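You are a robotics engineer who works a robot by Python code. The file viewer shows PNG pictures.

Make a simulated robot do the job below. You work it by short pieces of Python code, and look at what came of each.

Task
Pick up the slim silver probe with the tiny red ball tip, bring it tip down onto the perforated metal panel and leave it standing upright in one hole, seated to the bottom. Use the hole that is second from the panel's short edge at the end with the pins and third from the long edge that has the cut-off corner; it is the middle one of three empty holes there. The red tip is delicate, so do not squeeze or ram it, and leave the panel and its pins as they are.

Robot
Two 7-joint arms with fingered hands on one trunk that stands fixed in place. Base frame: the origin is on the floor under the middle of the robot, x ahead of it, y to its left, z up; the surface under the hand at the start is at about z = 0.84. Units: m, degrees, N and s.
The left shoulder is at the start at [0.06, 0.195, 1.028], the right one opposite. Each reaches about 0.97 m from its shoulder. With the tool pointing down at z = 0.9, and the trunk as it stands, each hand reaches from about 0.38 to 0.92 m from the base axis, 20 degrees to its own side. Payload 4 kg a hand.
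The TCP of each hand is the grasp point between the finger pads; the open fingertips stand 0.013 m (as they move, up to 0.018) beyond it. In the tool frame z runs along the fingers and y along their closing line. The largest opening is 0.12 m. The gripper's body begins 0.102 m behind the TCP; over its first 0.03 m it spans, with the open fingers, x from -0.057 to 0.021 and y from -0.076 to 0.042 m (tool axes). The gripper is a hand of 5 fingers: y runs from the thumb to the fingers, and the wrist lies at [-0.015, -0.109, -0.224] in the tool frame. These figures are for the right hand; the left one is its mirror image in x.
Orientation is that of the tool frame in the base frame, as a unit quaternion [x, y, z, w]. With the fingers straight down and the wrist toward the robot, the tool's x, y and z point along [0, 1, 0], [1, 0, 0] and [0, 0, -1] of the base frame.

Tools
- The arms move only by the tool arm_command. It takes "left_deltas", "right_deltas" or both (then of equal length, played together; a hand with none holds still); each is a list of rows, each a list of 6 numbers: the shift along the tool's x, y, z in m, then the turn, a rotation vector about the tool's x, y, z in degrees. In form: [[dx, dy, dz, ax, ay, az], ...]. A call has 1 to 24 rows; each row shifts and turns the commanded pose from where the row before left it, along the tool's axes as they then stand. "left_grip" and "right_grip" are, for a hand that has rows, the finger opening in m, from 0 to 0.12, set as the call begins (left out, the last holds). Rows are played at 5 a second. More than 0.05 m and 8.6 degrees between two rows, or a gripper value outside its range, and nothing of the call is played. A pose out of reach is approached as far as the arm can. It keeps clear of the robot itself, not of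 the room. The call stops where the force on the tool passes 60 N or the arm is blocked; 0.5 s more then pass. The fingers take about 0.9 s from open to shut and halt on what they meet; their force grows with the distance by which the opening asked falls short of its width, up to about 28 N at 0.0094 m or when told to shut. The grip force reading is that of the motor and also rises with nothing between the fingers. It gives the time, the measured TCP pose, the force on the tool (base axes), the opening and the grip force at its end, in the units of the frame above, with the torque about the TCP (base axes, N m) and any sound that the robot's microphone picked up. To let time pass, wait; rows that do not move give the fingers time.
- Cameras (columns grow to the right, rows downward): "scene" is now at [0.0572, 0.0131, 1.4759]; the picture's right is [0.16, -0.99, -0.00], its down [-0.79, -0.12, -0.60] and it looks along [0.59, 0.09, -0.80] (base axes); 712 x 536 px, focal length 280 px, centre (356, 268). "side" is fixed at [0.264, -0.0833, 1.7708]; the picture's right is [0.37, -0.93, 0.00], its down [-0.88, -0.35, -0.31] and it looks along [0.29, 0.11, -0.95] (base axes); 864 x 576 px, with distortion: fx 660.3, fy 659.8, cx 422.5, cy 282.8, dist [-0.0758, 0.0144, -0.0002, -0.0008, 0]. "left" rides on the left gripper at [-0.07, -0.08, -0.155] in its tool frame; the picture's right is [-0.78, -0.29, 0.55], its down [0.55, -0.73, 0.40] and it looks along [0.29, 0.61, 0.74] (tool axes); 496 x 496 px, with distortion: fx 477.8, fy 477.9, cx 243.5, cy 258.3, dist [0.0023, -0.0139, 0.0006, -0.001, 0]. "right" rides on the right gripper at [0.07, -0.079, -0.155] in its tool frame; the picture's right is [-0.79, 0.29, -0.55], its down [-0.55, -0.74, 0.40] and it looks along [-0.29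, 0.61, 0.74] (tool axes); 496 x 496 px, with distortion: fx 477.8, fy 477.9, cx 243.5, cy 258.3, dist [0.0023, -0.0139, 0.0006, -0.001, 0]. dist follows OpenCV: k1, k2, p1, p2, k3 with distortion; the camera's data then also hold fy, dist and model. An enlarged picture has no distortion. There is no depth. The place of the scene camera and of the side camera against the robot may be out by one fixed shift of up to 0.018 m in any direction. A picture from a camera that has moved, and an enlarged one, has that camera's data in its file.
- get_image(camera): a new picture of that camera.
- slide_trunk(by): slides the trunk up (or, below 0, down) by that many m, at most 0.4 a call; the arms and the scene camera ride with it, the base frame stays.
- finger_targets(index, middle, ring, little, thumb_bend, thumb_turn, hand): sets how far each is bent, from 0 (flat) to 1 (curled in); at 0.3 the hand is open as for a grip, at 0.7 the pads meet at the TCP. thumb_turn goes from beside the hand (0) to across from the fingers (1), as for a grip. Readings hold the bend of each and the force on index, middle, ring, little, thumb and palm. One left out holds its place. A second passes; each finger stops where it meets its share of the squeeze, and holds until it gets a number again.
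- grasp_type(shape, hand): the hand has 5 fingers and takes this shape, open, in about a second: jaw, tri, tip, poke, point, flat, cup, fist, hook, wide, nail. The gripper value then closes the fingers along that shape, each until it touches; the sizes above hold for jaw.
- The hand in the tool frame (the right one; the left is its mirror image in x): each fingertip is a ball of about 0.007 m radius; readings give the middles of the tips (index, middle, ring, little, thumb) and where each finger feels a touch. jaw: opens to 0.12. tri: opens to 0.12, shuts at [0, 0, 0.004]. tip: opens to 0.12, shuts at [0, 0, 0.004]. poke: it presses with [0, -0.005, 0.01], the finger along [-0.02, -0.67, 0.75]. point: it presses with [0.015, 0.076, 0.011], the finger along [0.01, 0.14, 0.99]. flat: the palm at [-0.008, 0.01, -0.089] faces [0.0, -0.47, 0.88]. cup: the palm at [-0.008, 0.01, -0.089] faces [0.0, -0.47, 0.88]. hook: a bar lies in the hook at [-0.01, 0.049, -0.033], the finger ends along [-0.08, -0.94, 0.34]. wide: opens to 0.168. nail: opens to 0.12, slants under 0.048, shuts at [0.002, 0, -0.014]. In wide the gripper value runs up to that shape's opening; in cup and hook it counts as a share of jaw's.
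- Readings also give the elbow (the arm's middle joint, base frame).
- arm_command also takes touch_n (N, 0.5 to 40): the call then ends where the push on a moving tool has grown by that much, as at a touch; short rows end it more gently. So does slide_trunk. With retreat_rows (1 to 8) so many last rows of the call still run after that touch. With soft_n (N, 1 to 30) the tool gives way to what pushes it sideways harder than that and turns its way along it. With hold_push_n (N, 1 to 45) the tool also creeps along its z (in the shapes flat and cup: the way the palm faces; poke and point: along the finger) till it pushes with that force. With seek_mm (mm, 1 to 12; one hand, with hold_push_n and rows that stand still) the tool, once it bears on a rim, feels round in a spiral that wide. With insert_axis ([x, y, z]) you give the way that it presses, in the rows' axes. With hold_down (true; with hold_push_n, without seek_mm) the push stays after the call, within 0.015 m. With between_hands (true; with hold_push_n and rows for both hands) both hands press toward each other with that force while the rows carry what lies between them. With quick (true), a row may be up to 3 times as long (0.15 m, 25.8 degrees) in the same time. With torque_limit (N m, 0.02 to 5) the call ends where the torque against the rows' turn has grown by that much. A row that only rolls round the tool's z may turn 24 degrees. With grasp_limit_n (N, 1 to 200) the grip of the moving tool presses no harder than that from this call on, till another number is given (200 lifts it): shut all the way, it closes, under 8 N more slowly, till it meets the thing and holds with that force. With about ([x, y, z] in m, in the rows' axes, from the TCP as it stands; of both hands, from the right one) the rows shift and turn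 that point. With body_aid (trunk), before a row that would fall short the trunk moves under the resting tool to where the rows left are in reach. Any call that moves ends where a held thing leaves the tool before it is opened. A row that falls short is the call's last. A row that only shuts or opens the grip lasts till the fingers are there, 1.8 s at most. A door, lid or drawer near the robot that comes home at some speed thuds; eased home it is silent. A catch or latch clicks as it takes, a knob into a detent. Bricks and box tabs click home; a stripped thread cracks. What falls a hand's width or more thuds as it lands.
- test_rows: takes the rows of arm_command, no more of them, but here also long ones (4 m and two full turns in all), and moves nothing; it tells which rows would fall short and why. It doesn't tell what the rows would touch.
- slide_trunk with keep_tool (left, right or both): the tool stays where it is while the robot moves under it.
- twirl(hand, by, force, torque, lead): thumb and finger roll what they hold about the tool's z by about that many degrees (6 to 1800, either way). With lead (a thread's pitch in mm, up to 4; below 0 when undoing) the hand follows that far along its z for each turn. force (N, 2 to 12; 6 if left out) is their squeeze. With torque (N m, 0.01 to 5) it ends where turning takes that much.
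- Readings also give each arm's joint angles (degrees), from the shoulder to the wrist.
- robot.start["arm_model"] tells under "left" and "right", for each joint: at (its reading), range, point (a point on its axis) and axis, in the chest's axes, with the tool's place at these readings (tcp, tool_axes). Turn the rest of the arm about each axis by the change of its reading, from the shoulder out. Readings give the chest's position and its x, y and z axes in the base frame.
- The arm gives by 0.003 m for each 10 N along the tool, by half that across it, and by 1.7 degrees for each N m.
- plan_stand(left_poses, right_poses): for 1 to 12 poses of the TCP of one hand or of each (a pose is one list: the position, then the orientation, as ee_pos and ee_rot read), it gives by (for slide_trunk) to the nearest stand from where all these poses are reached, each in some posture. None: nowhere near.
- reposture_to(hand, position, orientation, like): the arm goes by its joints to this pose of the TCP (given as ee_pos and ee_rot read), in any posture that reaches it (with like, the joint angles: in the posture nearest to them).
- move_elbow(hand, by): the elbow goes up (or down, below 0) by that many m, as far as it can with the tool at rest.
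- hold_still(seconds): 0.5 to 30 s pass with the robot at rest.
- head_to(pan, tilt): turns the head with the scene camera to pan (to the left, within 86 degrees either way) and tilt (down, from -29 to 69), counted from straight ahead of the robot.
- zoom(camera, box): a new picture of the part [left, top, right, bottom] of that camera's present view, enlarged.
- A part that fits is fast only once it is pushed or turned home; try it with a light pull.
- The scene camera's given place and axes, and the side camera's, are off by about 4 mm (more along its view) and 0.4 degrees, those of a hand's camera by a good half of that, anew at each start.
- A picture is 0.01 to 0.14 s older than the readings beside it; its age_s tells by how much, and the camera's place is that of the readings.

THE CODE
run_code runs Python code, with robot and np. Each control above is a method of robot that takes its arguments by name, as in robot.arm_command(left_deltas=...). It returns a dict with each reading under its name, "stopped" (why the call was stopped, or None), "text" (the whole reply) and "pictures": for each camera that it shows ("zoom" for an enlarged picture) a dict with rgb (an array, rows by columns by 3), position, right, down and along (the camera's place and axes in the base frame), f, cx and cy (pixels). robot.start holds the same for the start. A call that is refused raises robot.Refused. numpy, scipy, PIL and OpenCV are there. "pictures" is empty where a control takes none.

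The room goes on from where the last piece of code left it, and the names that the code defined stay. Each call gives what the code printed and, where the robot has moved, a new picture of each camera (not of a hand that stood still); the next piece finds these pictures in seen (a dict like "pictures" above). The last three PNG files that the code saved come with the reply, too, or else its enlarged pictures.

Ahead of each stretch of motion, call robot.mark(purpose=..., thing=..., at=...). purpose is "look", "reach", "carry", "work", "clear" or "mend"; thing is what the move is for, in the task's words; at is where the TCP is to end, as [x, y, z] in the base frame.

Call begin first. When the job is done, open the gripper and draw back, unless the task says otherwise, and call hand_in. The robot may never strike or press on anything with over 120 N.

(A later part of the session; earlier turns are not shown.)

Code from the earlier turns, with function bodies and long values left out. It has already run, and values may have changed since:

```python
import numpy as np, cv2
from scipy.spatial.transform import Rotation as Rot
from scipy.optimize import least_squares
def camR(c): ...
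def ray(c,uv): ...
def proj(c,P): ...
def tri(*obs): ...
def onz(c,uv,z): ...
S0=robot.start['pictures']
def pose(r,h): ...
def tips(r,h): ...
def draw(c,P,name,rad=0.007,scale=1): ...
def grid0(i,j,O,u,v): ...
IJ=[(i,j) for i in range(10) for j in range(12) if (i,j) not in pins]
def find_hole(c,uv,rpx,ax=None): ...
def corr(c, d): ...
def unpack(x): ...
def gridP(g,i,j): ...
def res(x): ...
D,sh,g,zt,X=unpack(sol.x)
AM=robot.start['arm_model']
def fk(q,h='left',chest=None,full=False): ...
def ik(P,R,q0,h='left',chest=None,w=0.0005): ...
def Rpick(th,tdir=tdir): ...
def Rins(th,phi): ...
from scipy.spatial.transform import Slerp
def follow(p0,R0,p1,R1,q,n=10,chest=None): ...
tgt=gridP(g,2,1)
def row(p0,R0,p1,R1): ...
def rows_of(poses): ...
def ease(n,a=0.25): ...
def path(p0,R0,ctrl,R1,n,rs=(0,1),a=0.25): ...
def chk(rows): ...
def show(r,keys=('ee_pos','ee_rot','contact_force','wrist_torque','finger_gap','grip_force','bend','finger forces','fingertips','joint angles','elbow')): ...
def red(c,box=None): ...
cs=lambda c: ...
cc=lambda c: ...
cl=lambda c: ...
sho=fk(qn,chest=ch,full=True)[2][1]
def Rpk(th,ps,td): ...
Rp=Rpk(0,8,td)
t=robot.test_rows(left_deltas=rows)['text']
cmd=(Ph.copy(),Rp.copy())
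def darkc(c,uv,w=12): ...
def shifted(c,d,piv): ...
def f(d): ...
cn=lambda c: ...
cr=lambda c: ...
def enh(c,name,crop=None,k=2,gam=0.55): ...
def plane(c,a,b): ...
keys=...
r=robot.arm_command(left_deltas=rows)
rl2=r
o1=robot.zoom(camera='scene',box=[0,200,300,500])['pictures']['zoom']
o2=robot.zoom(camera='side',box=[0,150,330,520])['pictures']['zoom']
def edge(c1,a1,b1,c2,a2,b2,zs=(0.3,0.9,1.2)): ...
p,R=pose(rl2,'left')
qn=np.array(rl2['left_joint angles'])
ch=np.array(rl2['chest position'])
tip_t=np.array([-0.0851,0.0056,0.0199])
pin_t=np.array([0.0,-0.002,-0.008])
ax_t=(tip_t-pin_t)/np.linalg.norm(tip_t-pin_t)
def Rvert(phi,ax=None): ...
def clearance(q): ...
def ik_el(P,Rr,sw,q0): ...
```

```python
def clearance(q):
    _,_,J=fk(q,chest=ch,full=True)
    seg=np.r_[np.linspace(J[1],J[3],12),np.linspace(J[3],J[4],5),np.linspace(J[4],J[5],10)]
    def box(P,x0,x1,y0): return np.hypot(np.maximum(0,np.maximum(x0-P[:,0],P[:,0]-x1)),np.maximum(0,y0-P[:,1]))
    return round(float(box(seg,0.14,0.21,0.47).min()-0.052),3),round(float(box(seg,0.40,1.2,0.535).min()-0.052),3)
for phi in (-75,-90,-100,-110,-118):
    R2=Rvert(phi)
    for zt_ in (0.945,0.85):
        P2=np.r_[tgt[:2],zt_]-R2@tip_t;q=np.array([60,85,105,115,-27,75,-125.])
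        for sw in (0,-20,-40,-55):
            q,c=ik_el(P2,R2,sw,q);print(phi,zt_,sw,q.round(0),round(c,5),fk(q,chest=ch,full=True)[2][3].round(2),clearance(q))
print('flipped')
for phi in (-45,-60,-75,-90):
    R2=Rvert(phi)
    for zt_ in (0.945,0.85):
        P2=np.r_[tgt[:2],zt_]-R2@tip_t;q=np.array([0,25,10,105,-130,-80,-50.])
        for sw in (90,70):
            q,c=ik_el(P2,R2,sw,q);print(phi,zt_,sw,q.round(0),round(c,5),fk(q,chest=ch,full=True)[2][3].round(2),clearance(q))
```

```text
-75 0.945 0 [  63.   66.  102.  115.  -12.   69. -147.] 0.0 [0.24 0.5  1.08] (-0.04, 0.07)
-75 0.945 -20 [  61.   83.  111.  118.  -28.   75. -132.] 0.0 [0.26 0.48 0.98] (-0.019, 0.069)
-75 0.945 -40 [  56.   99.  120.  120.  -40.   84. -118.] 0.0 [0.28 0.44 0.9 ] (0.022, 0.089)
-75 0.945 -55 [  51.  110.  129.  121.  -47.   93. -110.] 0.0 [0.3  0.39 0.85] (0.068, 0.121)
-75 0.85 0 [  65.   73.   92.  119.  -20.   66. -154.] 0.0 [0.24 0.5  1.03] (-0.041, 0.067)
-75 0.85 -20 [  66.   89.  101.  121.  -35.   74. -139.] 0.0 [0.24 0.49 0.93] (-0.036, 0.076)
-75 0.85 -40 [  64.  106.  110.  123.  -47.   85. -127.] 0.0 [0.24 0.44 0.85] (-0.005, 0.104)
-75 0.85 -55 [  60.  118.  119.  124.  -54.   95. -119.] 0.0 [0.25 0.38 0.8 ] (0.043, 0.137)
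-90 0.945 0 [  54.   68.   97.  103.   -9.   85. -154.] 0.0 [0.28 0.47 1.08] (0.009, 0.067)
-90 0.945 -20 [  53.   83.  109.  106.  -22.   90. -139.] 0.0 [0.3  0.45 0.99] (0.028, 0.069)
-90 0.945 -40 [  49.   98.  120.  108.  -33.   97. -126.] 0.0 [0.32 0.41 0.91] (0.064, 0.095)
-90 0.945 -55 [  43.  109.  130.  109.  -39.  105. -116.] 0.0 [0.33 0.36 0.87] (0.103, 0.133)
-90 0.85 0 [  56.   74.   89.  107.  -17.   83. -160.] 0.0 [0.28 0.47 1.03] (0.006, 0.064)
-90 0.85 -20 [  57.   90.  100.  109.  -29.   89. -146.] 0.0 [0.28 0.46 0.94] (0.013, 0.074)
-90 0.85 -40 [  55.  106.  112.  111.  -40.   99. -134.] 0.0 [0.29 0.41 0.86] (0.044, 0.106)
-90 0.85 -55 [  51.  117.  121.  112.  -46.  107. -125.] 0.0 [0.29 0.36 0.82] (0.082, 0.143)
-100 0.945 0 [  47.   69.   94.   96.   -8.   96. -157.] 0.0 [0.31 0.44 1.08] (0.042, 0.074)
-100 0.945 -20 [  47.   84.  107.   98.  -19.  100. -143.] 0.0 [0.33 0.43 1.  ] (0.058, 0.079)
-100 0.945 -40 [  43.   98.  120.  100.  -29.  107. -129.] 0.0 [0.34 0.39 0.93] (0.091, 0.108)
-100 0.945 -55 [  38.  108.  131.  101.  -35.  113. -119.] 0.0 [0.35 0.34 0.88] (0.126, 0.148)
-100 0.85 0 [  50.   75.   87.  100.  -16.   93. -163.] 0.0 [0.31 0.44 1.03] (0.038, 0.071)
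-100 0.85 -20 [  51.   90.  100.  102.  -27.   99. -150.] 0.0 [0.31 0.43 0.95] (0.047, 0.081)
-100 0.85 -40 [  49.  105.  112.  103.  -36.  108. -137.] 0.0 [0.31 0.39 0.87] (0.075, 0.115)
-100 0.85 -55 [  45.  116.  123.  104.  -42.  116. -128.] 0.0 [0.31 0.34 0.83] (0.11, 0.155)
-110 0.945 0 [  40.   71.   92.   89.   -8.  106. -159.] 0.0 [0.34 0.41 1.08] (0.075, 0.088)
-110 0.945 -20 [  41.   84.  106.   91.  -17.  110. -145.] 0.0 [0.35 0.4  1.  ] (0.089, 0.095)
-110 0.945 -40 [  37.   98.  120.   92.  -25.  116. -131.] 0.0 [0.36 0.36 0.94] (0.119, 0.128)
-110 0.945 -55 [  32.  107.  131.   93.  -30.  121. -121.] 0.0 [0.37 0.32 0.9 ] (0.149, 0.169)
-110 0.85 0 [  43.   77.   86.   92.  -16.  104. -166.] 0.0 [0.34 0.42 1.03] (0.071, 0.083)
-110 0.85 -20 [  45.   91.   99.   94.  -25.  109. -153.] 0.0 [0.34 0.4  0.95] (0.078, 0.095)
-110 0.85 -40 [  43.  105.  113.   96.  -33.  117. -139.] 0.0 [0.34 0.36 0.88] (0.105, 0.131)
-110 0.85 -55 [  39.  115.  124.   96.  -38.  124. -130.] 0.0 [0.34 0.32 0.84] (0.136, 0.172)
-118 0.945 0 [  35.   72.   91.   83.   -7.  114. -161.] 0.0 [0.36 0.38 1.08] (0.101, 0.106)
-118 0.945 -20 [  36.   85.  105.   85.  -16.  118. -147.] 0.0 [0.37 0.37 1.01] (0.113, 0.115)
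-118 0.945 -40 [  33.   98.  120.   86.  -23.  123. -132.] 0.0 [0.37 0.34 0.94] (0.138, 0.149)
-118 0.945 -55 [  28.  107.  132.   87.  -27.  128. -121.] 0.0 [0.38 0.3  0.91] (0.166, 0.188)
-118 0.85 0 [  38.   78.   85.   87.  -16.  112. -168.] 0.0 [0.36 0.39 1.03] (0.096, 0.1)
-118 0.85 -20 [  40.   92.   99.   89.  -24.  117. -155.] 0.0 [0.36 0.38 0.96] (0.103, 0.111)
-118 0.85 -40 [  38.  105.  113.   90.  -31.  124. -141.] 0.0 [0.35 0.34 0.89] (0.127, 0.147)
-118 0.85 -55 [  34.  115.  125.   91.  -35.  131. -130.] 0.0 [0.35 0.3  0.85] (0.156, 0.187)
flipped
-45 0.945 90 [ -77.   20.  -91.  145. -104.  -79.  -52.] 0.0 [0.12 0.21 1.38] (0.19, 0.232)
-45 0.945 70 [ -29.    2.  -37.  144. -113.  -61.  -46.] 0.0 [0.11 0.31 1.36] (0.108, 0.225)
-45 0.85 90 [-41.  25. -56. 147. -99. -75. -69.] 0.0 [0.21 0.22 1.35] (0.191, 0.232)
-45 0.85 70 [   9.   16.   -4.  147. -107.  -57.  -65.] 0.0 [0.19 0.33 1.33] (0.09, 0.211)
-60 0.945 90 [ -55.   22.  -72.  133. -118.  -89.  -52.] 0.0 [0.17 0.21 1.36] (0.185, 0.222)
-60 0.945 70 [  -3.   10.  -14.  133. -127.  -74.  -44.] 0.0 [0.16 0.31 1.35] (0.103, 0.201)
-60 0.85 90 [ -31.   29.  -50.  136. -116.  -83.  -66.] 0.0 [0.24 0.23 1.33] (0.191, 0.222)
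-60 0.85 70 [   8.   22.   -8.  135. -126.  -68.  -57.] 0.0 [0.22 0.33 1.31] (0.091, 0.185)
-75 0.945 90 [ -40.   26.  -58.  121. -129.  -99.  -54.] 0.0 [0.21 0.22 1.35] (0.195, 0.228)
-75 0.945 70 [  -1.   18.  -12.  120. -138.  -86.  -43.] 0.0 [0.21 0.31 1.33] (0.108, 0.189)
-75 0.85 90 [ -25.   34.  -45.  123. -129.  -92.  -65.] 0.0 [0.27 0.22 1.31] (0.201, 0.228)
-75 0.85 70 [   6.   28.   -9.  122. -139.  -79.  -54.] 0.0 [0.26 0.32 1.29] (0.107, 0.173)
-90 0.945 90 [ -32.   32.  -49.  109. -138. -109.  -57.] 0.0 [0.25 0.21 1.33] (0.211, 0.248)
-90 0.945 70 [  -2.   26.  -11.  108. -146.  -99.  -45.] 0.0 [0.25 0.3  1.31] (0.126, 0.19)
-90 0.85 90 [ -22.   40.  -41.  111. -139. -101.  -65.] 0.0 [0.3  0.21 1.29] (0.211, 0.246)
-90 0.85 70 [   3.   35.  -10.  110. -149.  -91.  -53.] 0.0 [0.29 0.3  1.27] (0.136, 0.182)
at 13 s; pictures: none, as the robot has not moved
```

```python
R2=Rvert(-104)
tip0=p+R@tip_t
tipH=np.r_[tgt[:2],0.945]
tp=path(tip0,R,[np.array([0.79,-0.17,0.945]),np.array([0.56,-0.03,0.965]),tipH],R2,22,rs=(0.0,0.92),a=0.25)
ps=[(t_-R_@tip_t,R_) for t_,R_ in tp]
rows=rows_of(ps);print(chk(rows))
q=qn.copy()
for (P_,R_),(t_,_) in zip(ps[1:],tp[1:]):
    q,ep,er=ik(P_,R_,q,chest=ch)
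    J=fk(q,chest=ch,full=True)[2]
    print(t_.round(3),q.round(0),round(ep,4),J[3].round(2),J[5].round(2),round(float(np.linalg.norm(J[5]-sho)),3),clearance(q),'cam',(P_+R_@[-0.07,-0.08,-0.155]).round(2))
Pe=ps[-1][0]
extra=rows_of([ps[-1],(Pe-[0,0,0.096],R2)])
print(robot.test_rows(left_deltas=rows+extra)['text'])
```

```text
(22, np.float64(0.0355), np.float64(10.61))
[ 0.82  -0.184  0.865] [-20.  77.  13.  35. -37.  34.   7.] 0.0 [0.39 0.09 1.11] [ 0.73 -0.03  1.09] 0.711 (0.235, 0.374) cam [ 0.73 -0.12  1.02]
[ 0.816 -0.181  0.873] [-18.  73.  13.  41. -36.  30.   4.] 0.0 [0.39 0.11 1.13] [ 0.73 -0.02  1.09] 0.704 (0.235, 0.366) cam [ 0.72 -0.11  1.03]
[ 0.808 -0.177  0.883] [-16.  69.  15.  48. -35.  24.  -1.] 0.0 [0.39 0.13 1.15] [ 0.72 -0.    1.09] 0.694 (0.234, 0.351) cam [ 0.71 -0.1   1.03]
[ 0.795 -0.17   0.895] [-12.  64.  20.  56. -35.  19.  -9.] 0.0 [0.38 0.16 1.17] [0.71 0.02 1.1 ] 0.68 (0.231, 0.325) cam [ 0.7  -0.08  1.03]
[ 0.777 -0.16   0.906] [ -4.  61.  31.  64. -36.  15. -20.] 0.0 [0.38 0.2  1.18] [0.7  0.04 1.1 ] 0.663 (0.221, 0.282) cam [ 0.68 -0.05  1.03]
[ 0.756 -0.148  0.917] [  6.  61.  45.  70. -38.  15. -34.] 0.0 [0.38 0.25 1.16] [0.69 0.07 1.09] 0.648 (0.194, 0.232) cam [ 0.66 -0.02  1.03]
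[ 0.735 -0.135  0.925] [ 16.  65.  60.  74. -40.  19. -49.] 0.0 [0.38 0.3  1.13] [0.69 0.09 1.09] 0.636 (0.167, 0.188) cam [0.65 0.01 1.03]
[ 0.713 -0.122  0.931] [ 23.  70.  72.  77. -40.  25. -63.] 0.0 [0.38 0.33 1.1 ] [0.68 0.12 1.09] 0.628 (0.147, 0.158) cam [0.64 0.04 1.02]
[ 0.691 -0.109  0.937] [ 28.  75.  82.  78. -39.  33. -76.] 0.0 [0.38 0.34 1.07] [0.68 0.14 1.09] 0.623 (0.134, 0.139) cam [0.63 0.06 1.02]
[ 0.669 -0.095  0.941] [ 31.  79.  89.  79. -37.  42. -87.] 0.0 [0.38 0.36 1.04] [0.68 0.15 1.08] 0.621 (0.126, 0.129) cam [0.63 0.08 1.01]
[ 0.647 -0.082  0.945] [ 33.  82.  94.  79. -36.  51. -96.] 0.0 [0.37 0.36 1.02] [0.68 0.17 1.08] 0.62 (0.122, 0.125) cam [0.63 0.1  1.01]
[ 0.625 -0.068  0.948] [  34.   85.   99.   79.  -34.   60. -104.] 0.0 [0.37 0.36 1.01] [0.68 0.18 1.09] 0.62 (0.12, 0.123) cam [0.63 0.12 1.  ]
[ 0.602 -0.055  0.95 ] [  35.   86.  102.   79.  -32.   69. -111.] 0.0 [0.37 0.36 1.  ] [0.68 0.19 1.09] 0.619 (0.119, 0.122) cam [0.63 0.13 1.  ]
[ 0.58  -0.041  0.951] [  35.   88.  105.   79.  -30.   78. -118.] 0.0 [0.37 0.36 0.99] [0.67 0.19 1.09] 0.617 (0.118, 0.122) cam [0.62 0.14 1.  ]
[ 0.558 -0.027  0.952] [  35.   88.  107.   80.  -29.   86. -123.] 0.0 [0.37 0.36 0.99] [0.67 0.19 1.1 ] 0.613 (0.118, 0.121) cam [0.62 0.15 1.01]
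[ 0.536 -0.014  0.952] [  36.   89.  108.   81.  -28.   93. -128.] 0.0 [0.37 0.37 0.98] [0.66 0.19 1.11] 0.607 (0.116, 0.12) cam [0.62 0.15 1.01]
[0.513 0.    0.951] [  36.   89.  110.   84.  -26.  100. -133.] 0.0 [0.37 0.37 0.98] [0.65 0.19 1.12] 0.598 (0.114, 0.118) cam [0.62 0.15 1.02]
[0.493 0.013 0.95 ] [  37.   90.  111.   87.  -25.  106. -137.] 0.0 [0.36 0.37 0.98] [0.64 0.19 1.13] 0.588 (0.111, 0.115) cam [0.61 0.15 1.02]
[0.478 0.022 0.949] [  39.   90.  112.   90.  -24.  108. -139.] 0.0 [0.36 0.38 0.97] [0.63 0.19 1.13] 0.575 (0.103, 0.109) cam [0.6  0.16 1.02]
[0.466 0.03  0.947] [  41.   90.  112.   93.  -24.  107. -138.] 0.0 [0.35 0.39 0.97] [0.62 0.2  1.13] 0.563 (0.093, 0.101) cam [0.59 0.16 1.02]
[0.458 0.035 0.946] [  42.   90.  113.   95.  -23.  107. -138.] 0.0 [0.34 0.4  0.97] [0.61 0.2  1.13] 0.555 (0.086, 0.097) cam [0.58 0.17 1.02]
[0.454 0.037 0.945] [  43.   90.  113.   96.  -23.  106. -138.] 0.0 [0.34 0.4  0.97] [0.6  0.2  1.12] 0.551 (0.083, 0.095) cam [0.57 0.17 1.02]
every row is in reach
left fingertips at the last pose, as now bent (base frame): [[0.449, 0.043, 0.937], [0.47, 0.088, 0.964], [0.47, 0.09, 0.982], [0.47, 0.092, 0.997], [0.463, 0.04, 0.938]]
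at 13 s; pictures: scene, side
```

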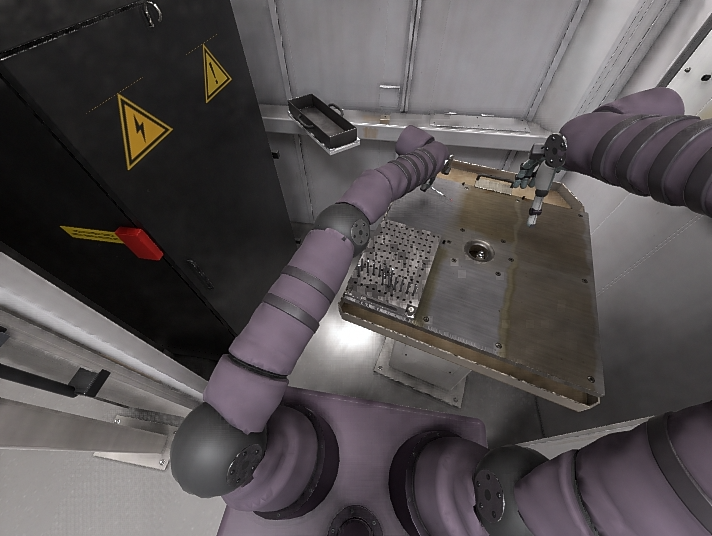

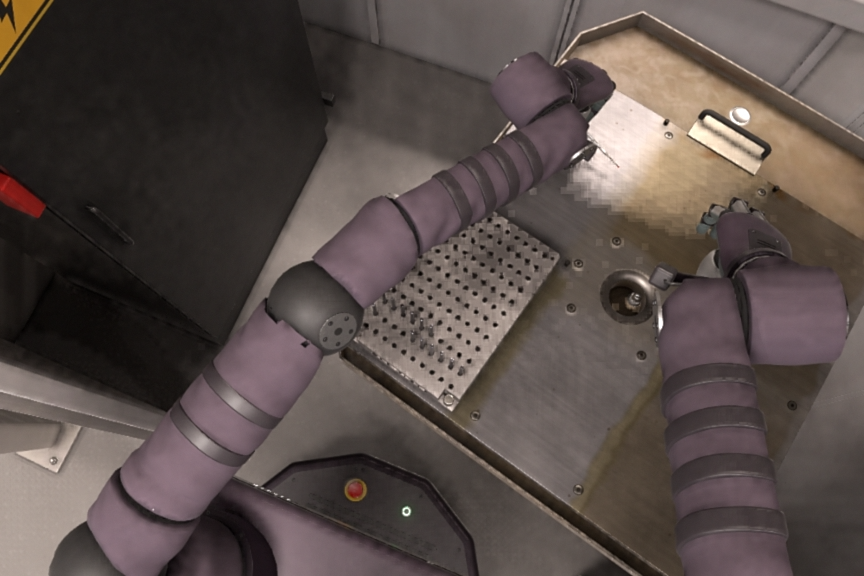

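```python
tipH=np.r_[tgt[:2],0.948]
n=24
Rc=Rp  # commanded orientation
tip0=p+Rc@tip_t
tp=path(tip0,Rc,[np.array([0.79,-0.17,0.945]),np.array([0.56,-0.03,0.97]),tipH],R2,n,a=0.25)
sl=Slerp([0,1],Rot.from_matrix([Rc,R2]));sr=np.r_[0,np.minimum(ease(n,0.14),1)]
Rs=[sl(float(v)).as_matrix() for v in sr]
ps=[(t_-R_@tip_t,R_) for (t_,_),R_ in zip(tp,Rs)]
rows=rows_of(ps);print(chk(rows))
q=qn.copy();mx=0;cm=9
for (P_,R_),(t_,_) in zip(ps[1:],tp[1:]):
    q,ep,er=ik(P_,R_,q,chest=ch);J=fk(q,chest=ch,full=True)[2]
    mx=max(mx,np.linalg.norm(J[5]-sho));cm=min(cm,*clearance(q))
    print(t_.round(3),round(float(np.degrees(np.arcsin((R_@ax_t)[2])))),q.round(0),round(float(np.linalg.norm(J[5]-sho)),3))
print(mx,cm)
t=robot.test_rows(left_deltas=rows+rows_of([ps[-1],(ps[-1][0]-[0,0,0.099],R2)]))['text'];print(t)
assert t.startswith('every') and chk(rows)[2]<8.55 and cm>0.05 and mx<0.714
robot.mark(purpose='carry',thing='probe',at=[float(v) for v in ps[-1][0]-[0,0,0.097]])
r=robot.arm_command(left_deltas=rows)
cmd=(ps[-1][0].copy(),R2.copy())
show(r,keys); rc=r
p,R=pose(r,'left');print(p-cmd[0],np.degrees(Rot.from_matrix(R@R2.T).as_rotvec()))
```

```text
(24, np.float64(0.0299), np.float64(8.0))
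[ 0.821 -0.184  0.864] -17 [-20.  76.  12.  35. -37.  33.   8.] 0.71
[ 0.817 -0.182  0.871] -18 [-18.  73.  13.  41. -36.  29.   4.] 0.704
[ 0.811 -0.178  0.88 ] -19 [-16.  70.  16.  47. -36.  24.  -2.] 0.695
[ 0.8   -0.173  0.891] -20 [-11.  66.  23.  54. -36.  19. -12.] 0.684
[ 0.786 -0.165  0.902] -22 [ -5.  64.  32.  60. -37.  16. -22.] 0.671
[ 0.767 -0.154  0.913] -24 [  3.  62.  42.  67. -38.  15. -32.] 0.656
[ 0.748 -0.142  0.921] -26 [ 11.  63.  53.  72. -39.  17. -42.] 0.643
[ 0.728 -0.131  0.928] -29 [ 19.  66.  64.  76. -39.  20. -53.] 0.632
[ 0.708 -0.119  0.935] -32 [ 24.  69.  73.  79. -39.  25. -63.] 0.623
[ 0.688 -0.107  0.94 ] -35 [ 29.  73.  80.  81. -39.  30. -72.] 0.616
[ 0.668 -0.095  0.944] -39 [ 32.  76.  86.  82. -38.  37. -81.] 0.61
[ 0.647 -0.082  0.947] -43 [ 35.  79.  91.  84. -36.  43. -88.] 0.605
[ 0.627 -0.07   0.95 ] -47 [ 37.  81.  95.  85. -35.  50. -95.] 0.601
[ 0.607 -0.057  0.952] -51 [  38.   83.   99.   85.  -33.   57. -101.] 0.597
[ 0.586 -0.045  0.954] -55 [  40.   85.  101.   86.  -32.   63. -106.] 0.594
[ 0.566 -0.032  0.955] -59 [  41.   86.  104.   87.  -30.   70. -111.] 0.589
[ 0.545 -0.02   0.956] -64 [  41.   87.  106.   88.  -29.   76. -116.] 0.584
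[ 0.525 -0.007  0.955] -68 [  42.   88.  108.   90.  -27.   82. -120.] 0.578
[0.505 0.006 0.954] -73 [  43.   89.  109.   91.  -26.   88. -124.] 0.571
[0.488 0.016 0.953] -78 [  43.   90.  111.   93.  -25.   93. -127.] 0.565
[0.474 0.025 0.951] -82 [  43.   90.  112.   94.  -24.   99. -131.] 0.561
[0.464 0.031 0.95 ] -86 [  43.   91.  113.   94.  -23.  103. -134.] 0.557
[0.458 0.035 0.949] -89 [  43.   91.  113.   95.  -23.  106. -136.] 0.554
code33:15: RuntimeWarning: invalid value encountered in arcsin
  print(t_.round(3),round(float(np.degrees(np.arcsin((R_@ax_t)[2])))),q.round(0),round(float(np.linalg.norm(J[5]-sho)),3))
Traceback (most recent call last):
  File "code33", line 15, in <module>
    print(t_.round(3),round(float(np.degrees(np.arcsin((R_@ax_t)[2])))),q.round(0),round(float(np.linalg.norm(J[5]-sho)),3))
                      ~~~~~^^^^^^^^^^^^^^^^^^^^^^^^^^^^^^^^^^^^^^^^^^^^
ValueError: cannot convert float NaN to integer
at 13 s; pictures: none, as the robot has not moved
```

```python
print(mx,cm,clearance(q))
t=robot.test_rows(left_deltas=rows+[] )['text'];print(t)
assert t.startswith('every') and chk(rows)[2]<8.55 and cm>0.05 and mx<0.714
robot.mark(purpose='carry',thing='probe',at=[float(v) for v in ps[-1][0]-[0,0,0.097]])
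r=robot.arm_command(left_deltas=rows)
cmd=(ps[-1][0].copy(),R2.copy())
show(r,keys); rc=r
p,R=pose(r,'left');print(p-cmd[0],np.degrees(Rot.from_matrix(R@R2.T).as_rotvec()))
```

```text
0.710229983826441 0.08 (0.084, 0.096)
every row is in reach
left fingertips at the last pose, as now bent (base frame): [[0.449, 0.044, 1.037], [0.47, 0.089, 1.065], [0.471, 0.091, 1.082], [0.471, 0.093, 1.097], [0.464, 0.041, 1.039]]
t 19.4 stopped None chest [0.0028, -0.0004, 1.0275]
  ee_pos [0.45, 0.0293, 1.035]
  ee_rot [-0.472, 0.659, -0.381, -0.445]
  mean force None
  contact_force [0.3, 0.0, -0.3]
  finger_gap 0.0001
  grip_force 5.1
  finger forces [4.1, 0.1, 0.1, 0.1, 5.0, 0.0]
  fingertips [[-0.003, 0.004, -0.0126], [0.0083, -0.0064, -0.0676], [0.0238, -0.0066, -0.0756], [0.0376, -0.0079, -0.0824], [-0.0023, -0.009, -0.0138]]
  touch [[0.0009, -0.0007, -0.0077], None, None, None, [0.0004, -0.005, -0.0081]]
  joint angles [42.6, 90.8, 113.8, 96.0, -23.0, 106.4, -136.1]
  elbow [0.3453, 0.3995, 0.9647]
["left joints allow a turn about the tool's z of: [50.0, -360.0]"]
[-0.0006 -0.001  -0.0002] [0.2312 0.0852 0.2265]
at 19 s; pictures: scene, left, side
```

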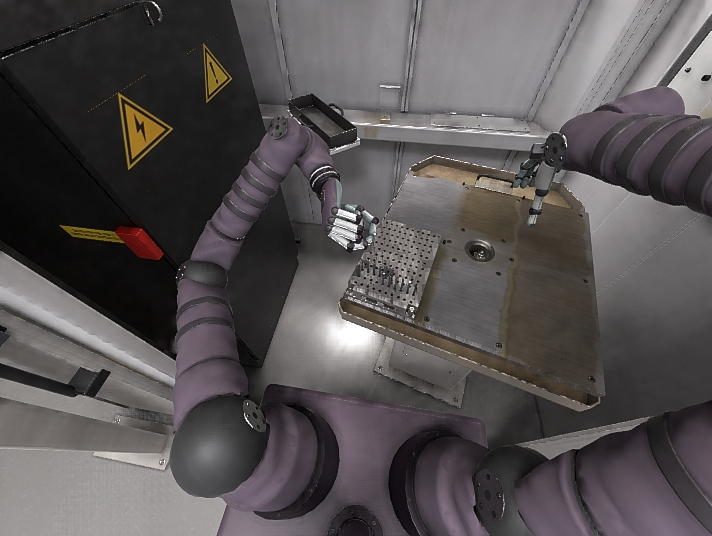

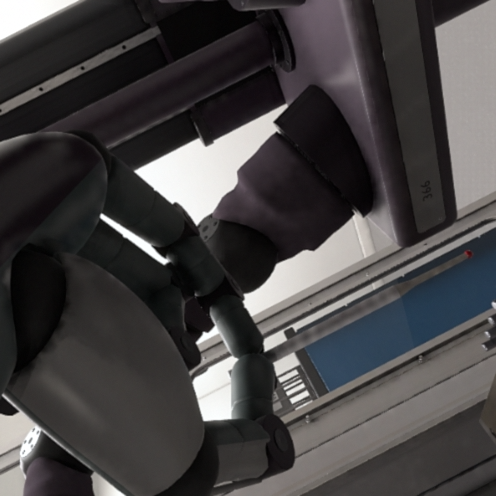

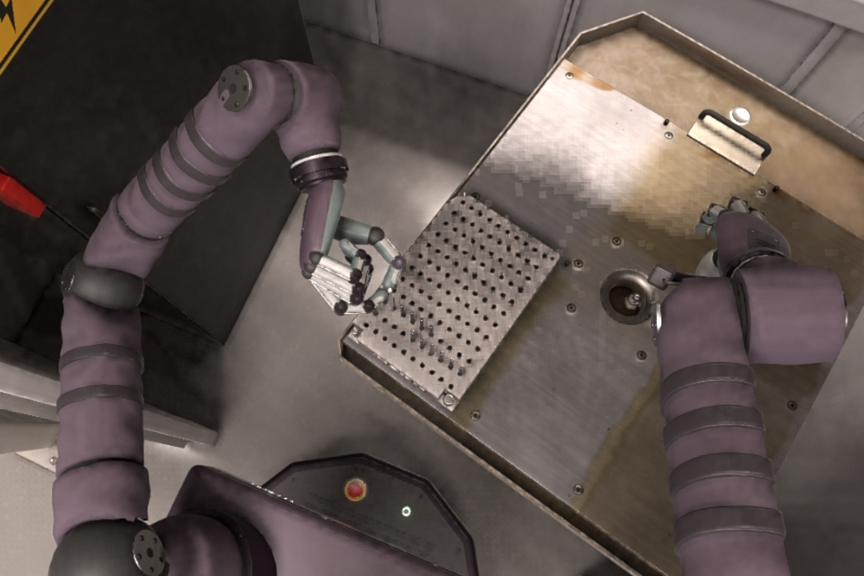

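```python
v1=robot.zoom(camera='side',box=[335,270,455,366])['pictures']['zoom']
v2=robot.zoom(camera='scene',box=[345,222,409,300])['pictures']['zoom']
v3=robot.zoom(camera='left',box=[216,160,496,440])['pictures']['zoom']
print(red(v1),red(v2),red(v3))
enh(v1,'a.png',(200,50,700,560),2,0.7);enh(v2,'b.png',None,2,0.6);enh(v3,'c.png',None,2,0.7)
```

```text
(array([417.569, 246.931]), array([14, 11, 58], dtype=int32)) (array([319.5667, 278.    ]), array([ 8,  5, 30], dtype=int32)) (array([445.0617, 165.1728]), array([12, 11, 81], dtype=int32))
at 19 s; pictures: a.png, b.png, c.png
```

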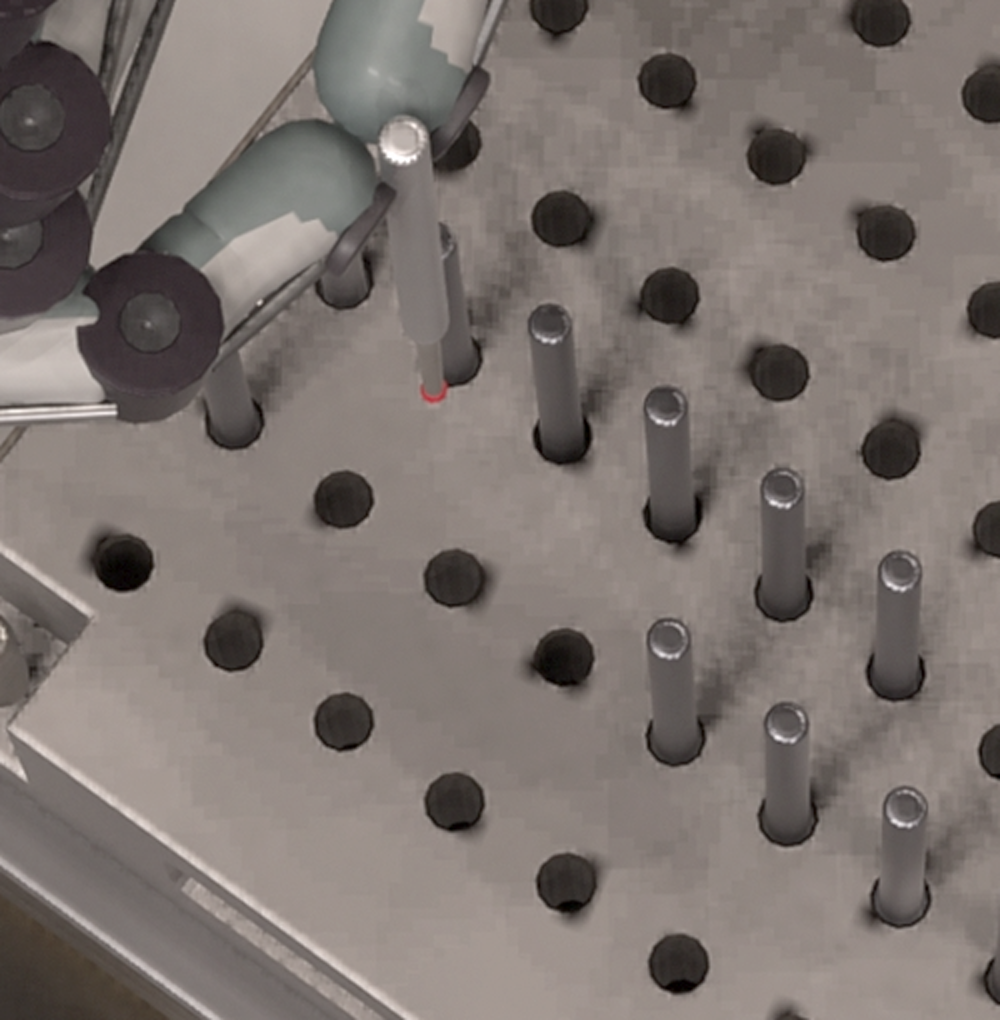

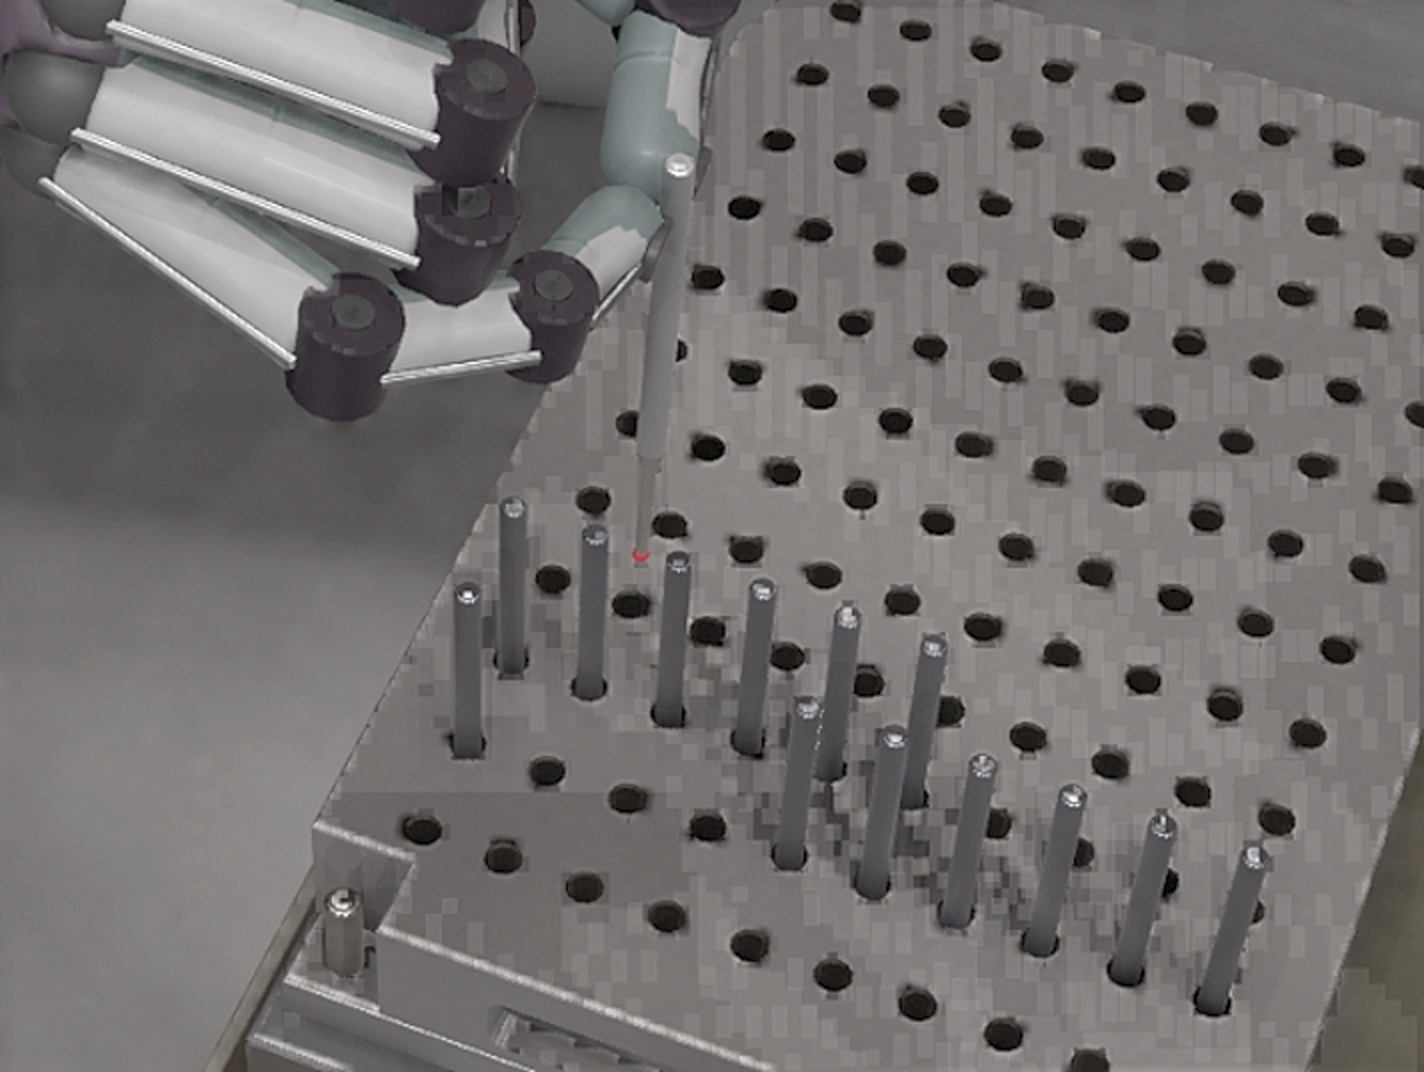

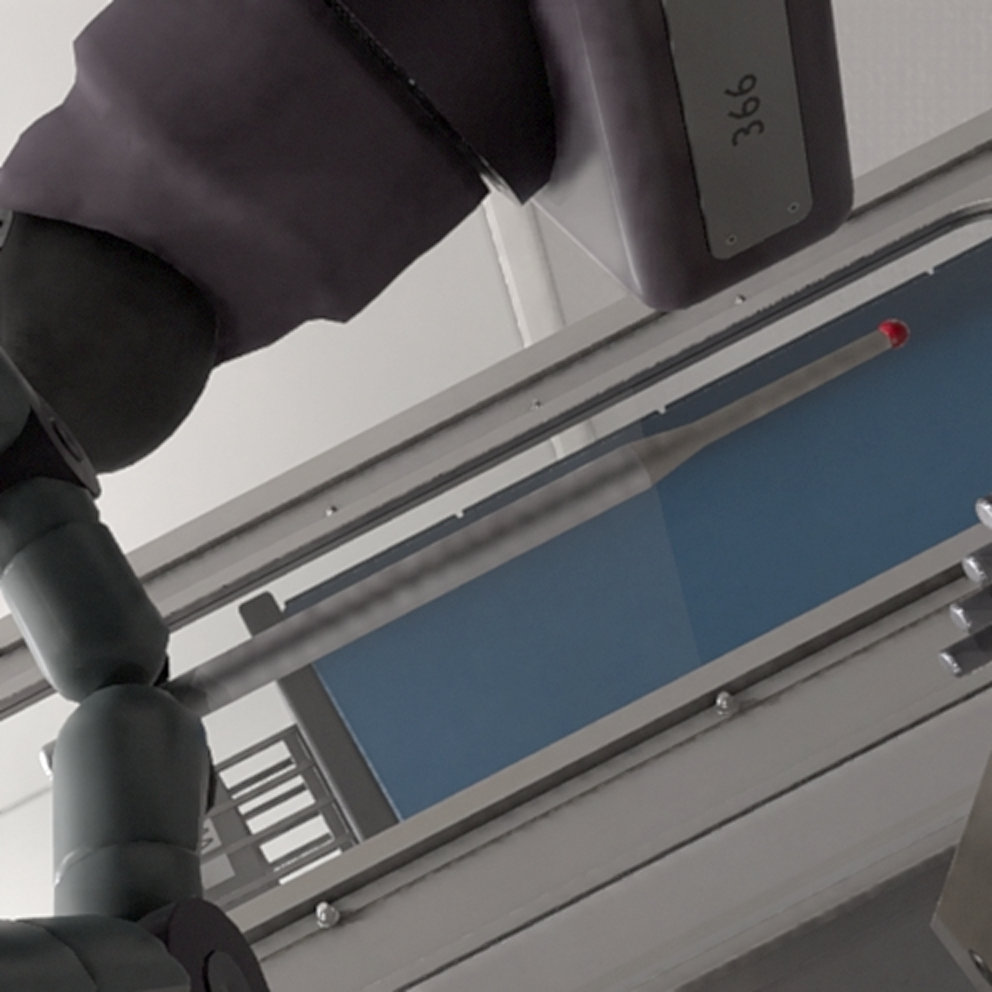

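```python
def refit(c,piv=tgt,lim=None):
    ob=[]
    for i,j in IJ:
        if lim and j>lim: continue
        X=gridP(g,i,j);uv=proj(c,X)[0];rr=0.0034*c['f']/((X-c['position'])@camR(c)[2])
        h=find_hole(c,uv,rr)
        if h is not None and np.linalg.norm(h-uv)<rr*0.6: ob.append((X,h))
    Xs=np.array([o[0] for o in ob]);hs=np.array([o[1] for o in ob])
    def f(d): return np.r_[(proj(corr(c,d),Xs)-hs).ravel()/1.0,d[:3]/0.0007,d[3:]/np.radians(0.1)]
    s=least_squares(f,np.zeros(6),x_scale=0.001,loss='soft_l1')
    print('refit',len(ob),'before',np.median(proj(c,Xs)-hs,axis=0).round(2),'rms',np.std(s.fun[:-6]).round(2))
    return corr(c,s.x)
c1=refit(cs(v1));c2=refit(cc(v2),lim=6)
print('target px',proj(c1,tgt),(453/2+200,577/2+50),proj(c2,tgt),(627/2,799/2))
tipW=tri((c1,(416.25,244.75)),(c2,(319.75,276.75)));butW=tri((c1,(401.75,119.75)),(c2,(339.75,81.75)))
print(tipW,butW,np.linalg.norm(tipW[0]-butW[0]))
t3=tri((c1,(416.25,244.75)),(c2,(319.75,276.75)),(cl(v3),(446.75,165.75)));print(t3)
d=butW[0]-tipW[0];print('lean deg x,y',np.degrees(d[:2]/d[2]),'offset',tipW[0]-tgt,t3[0]-tgt)
print('tool',R.T@(tipW[0]-p),R.T@(butW[0]-p))
PT=[tri((c1,a),(c2,b))[0] for a,b in [((550/2+200,323/2+50),(678/2,562/2)),((665/2+200,406/2+50),(763/2,590/2)),((782/2+200,487/2+50),(847/2,615/2)),((900/2+200,569/2+50),(933/2,647/2)),((668/2+200,637/2+50),(807/2,707/2))]]
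print(np.array(PT),[ (PT[k]-gridP(g,*ij)).round(4) for k,ij in enumerate([(2,2),(3,2),(4,2),(5,2),(4,1)])])
print('pins in left cam',proj(cl(v3),np.array(PT))*2)
```

```text
refit 33 before [-0.21 -0.55] rms 0.82
refit 51 before [ 0.23 -0.12] rms 0.68
target px [[426.4844 339.0067]] (426.5, 338.5) [[313.0869 399.5155]] (313.5, 399.5)
(array([0.4573, 0.0376, 0.9489]), [0.0, 0.0]) (array([0.4552, 0.035 , 1.0469]), [0.0, 0.0]) 0.09806245577044236
(array([0.4566, 0.0376, 0.9499]), [0.0004, 0.0001, 0.0004])
lean deg x,y [-1.2251 -1.5177] offset [0.003  0.0005 0.0697] [0.0023 0.0005 0.0708]
tool [-0.085   0.0023  0.0177] [ 0.0088 -0.0045 -0.0102]
[[ 0.475   0.032   0.9251]
 [ 0.4708  0.0165  0.9253]
 [ 0.4669  0.0012  0.9261]
 [ 0.4635 -0.0142  0.9244]
 [ 0.4467  0.0064  0.9252]] [array([0.0003, 0.0001, 0.0459]), array([0.    , 0.    , 0.0462]), array([0.0001, 0.0001, 0.0469]), array([0.0006, 0.0001, 0.0452]), array([0.0003, 0.0001, 0.046 ])]
pins in left cam [[1256.071   357.6096]
 [1212.9919  444.4993]
 [1174.3356  521.8219]
 [1161.6713  583.3919]
 [1046.8984  385.8949]]
at 19 s; pictures: none, as the robot has not moved
```

```python
tipM=(tipW[0]+t3[0])/2
dn=d/np.linalg.norm(d);rv=np.cross(dn,[0,0,1.])
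tip_c=cmd[1].T@(tipM-cmd[0])      # tip in the commanded tool frame
R3=Rot.from_rotvec(rv).as_matrix()@cmd[1]
goal=tgt+[0,0,0.0075]
tp=path(tipM,cmd[1],[np.r_[goal[:2],tipM[2]-0.02],goal],R3,8,rs=(0,0.7),a=0.35)
ps=[(t_-R_@tip_c,R_) for t_,R_ in tp]
rows=rows_of(ps);print(chk(rows),tip_c)
r=robot.arm_command(left_deltas=rows)
cmd=(ps[-1][0].copy(),R3.copy())
show(r,keys); rc2=r
p,R=pose(r,'left');print(p-cmd[0],np.degrees(Rot.from_matrix(R@R3.T).as_rotvec()))
v1=robot.zoom(camera='side',box=[335,270,455,366])['pictures']['zoom']
v2=robot.zoom(camera='scene',box=[345,222,409,300])['pictures']['zoom']
v3=robot.zoom(camera='left',box=[356,185,496,325])['pictures']['zoom']
print(red(v1),red(v2),red(v3))
enh(v1,'a.png',(300,130,560,420),4,0.7);enh(v2,'b.png',(200,170,440,460),4,0.6);enh(v3,'c.png',None,2,0.7)
```

```text
(8, np.float64(0.011), np.float64(0.49)) [-0.0843  0.0031  0.0184]
t 21.5 stopped None chest [0.0028, -0.0004, 1.0275]
  ee_pos [0.4491, 0.0311, 0.9729]
  ee_rot [-0.469, 0.65, -0.385, -0.457]
  mean force None
  contact_force [-0.8, -0.1, -0.1]
  finger_gap 0.0001
  grip_force 5.0
  finger forces [4.2, 0.0, 0.0, 0.2, 4.8, 0.0]
  fingertips [[-0.003, 0.004, -0.0126], [0.0083, -0.0064, -0.0676], [0.0238, -0.0066, -0.0756], [0.0376, -0.0079, -0.0824], [-0.0023, -0.009, -0.0138]]
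  touch [[0.0002, -0.0009, -0.0078], None, None, None, [-0.0002, -0.0047, -0.0075]]
  joint angles [46.6, 96.3, 109.2, 98.7, -27.2, 106.6, -141.1]
  elbow [0.3245, 0.4039, 0.922]
["left joints allow a turn about the tool's z of: [50.0, -360.0]"]
[-0.0006 -0.001   0.0002] [ 0.2546 -0.1163  0.1625]
(array([425.8281, 330.0625]), array([14,  9, 64], dtype=int32)) (array([313.    , 387.5652]), array([ 7,  4, 23], dtype=int32)) (array([391.7521, 237.7603]), array([ 12,  15, 121], dtype=int32))
at 22 s; pictures: scene, left, side, a.png, b.png, c.png
```

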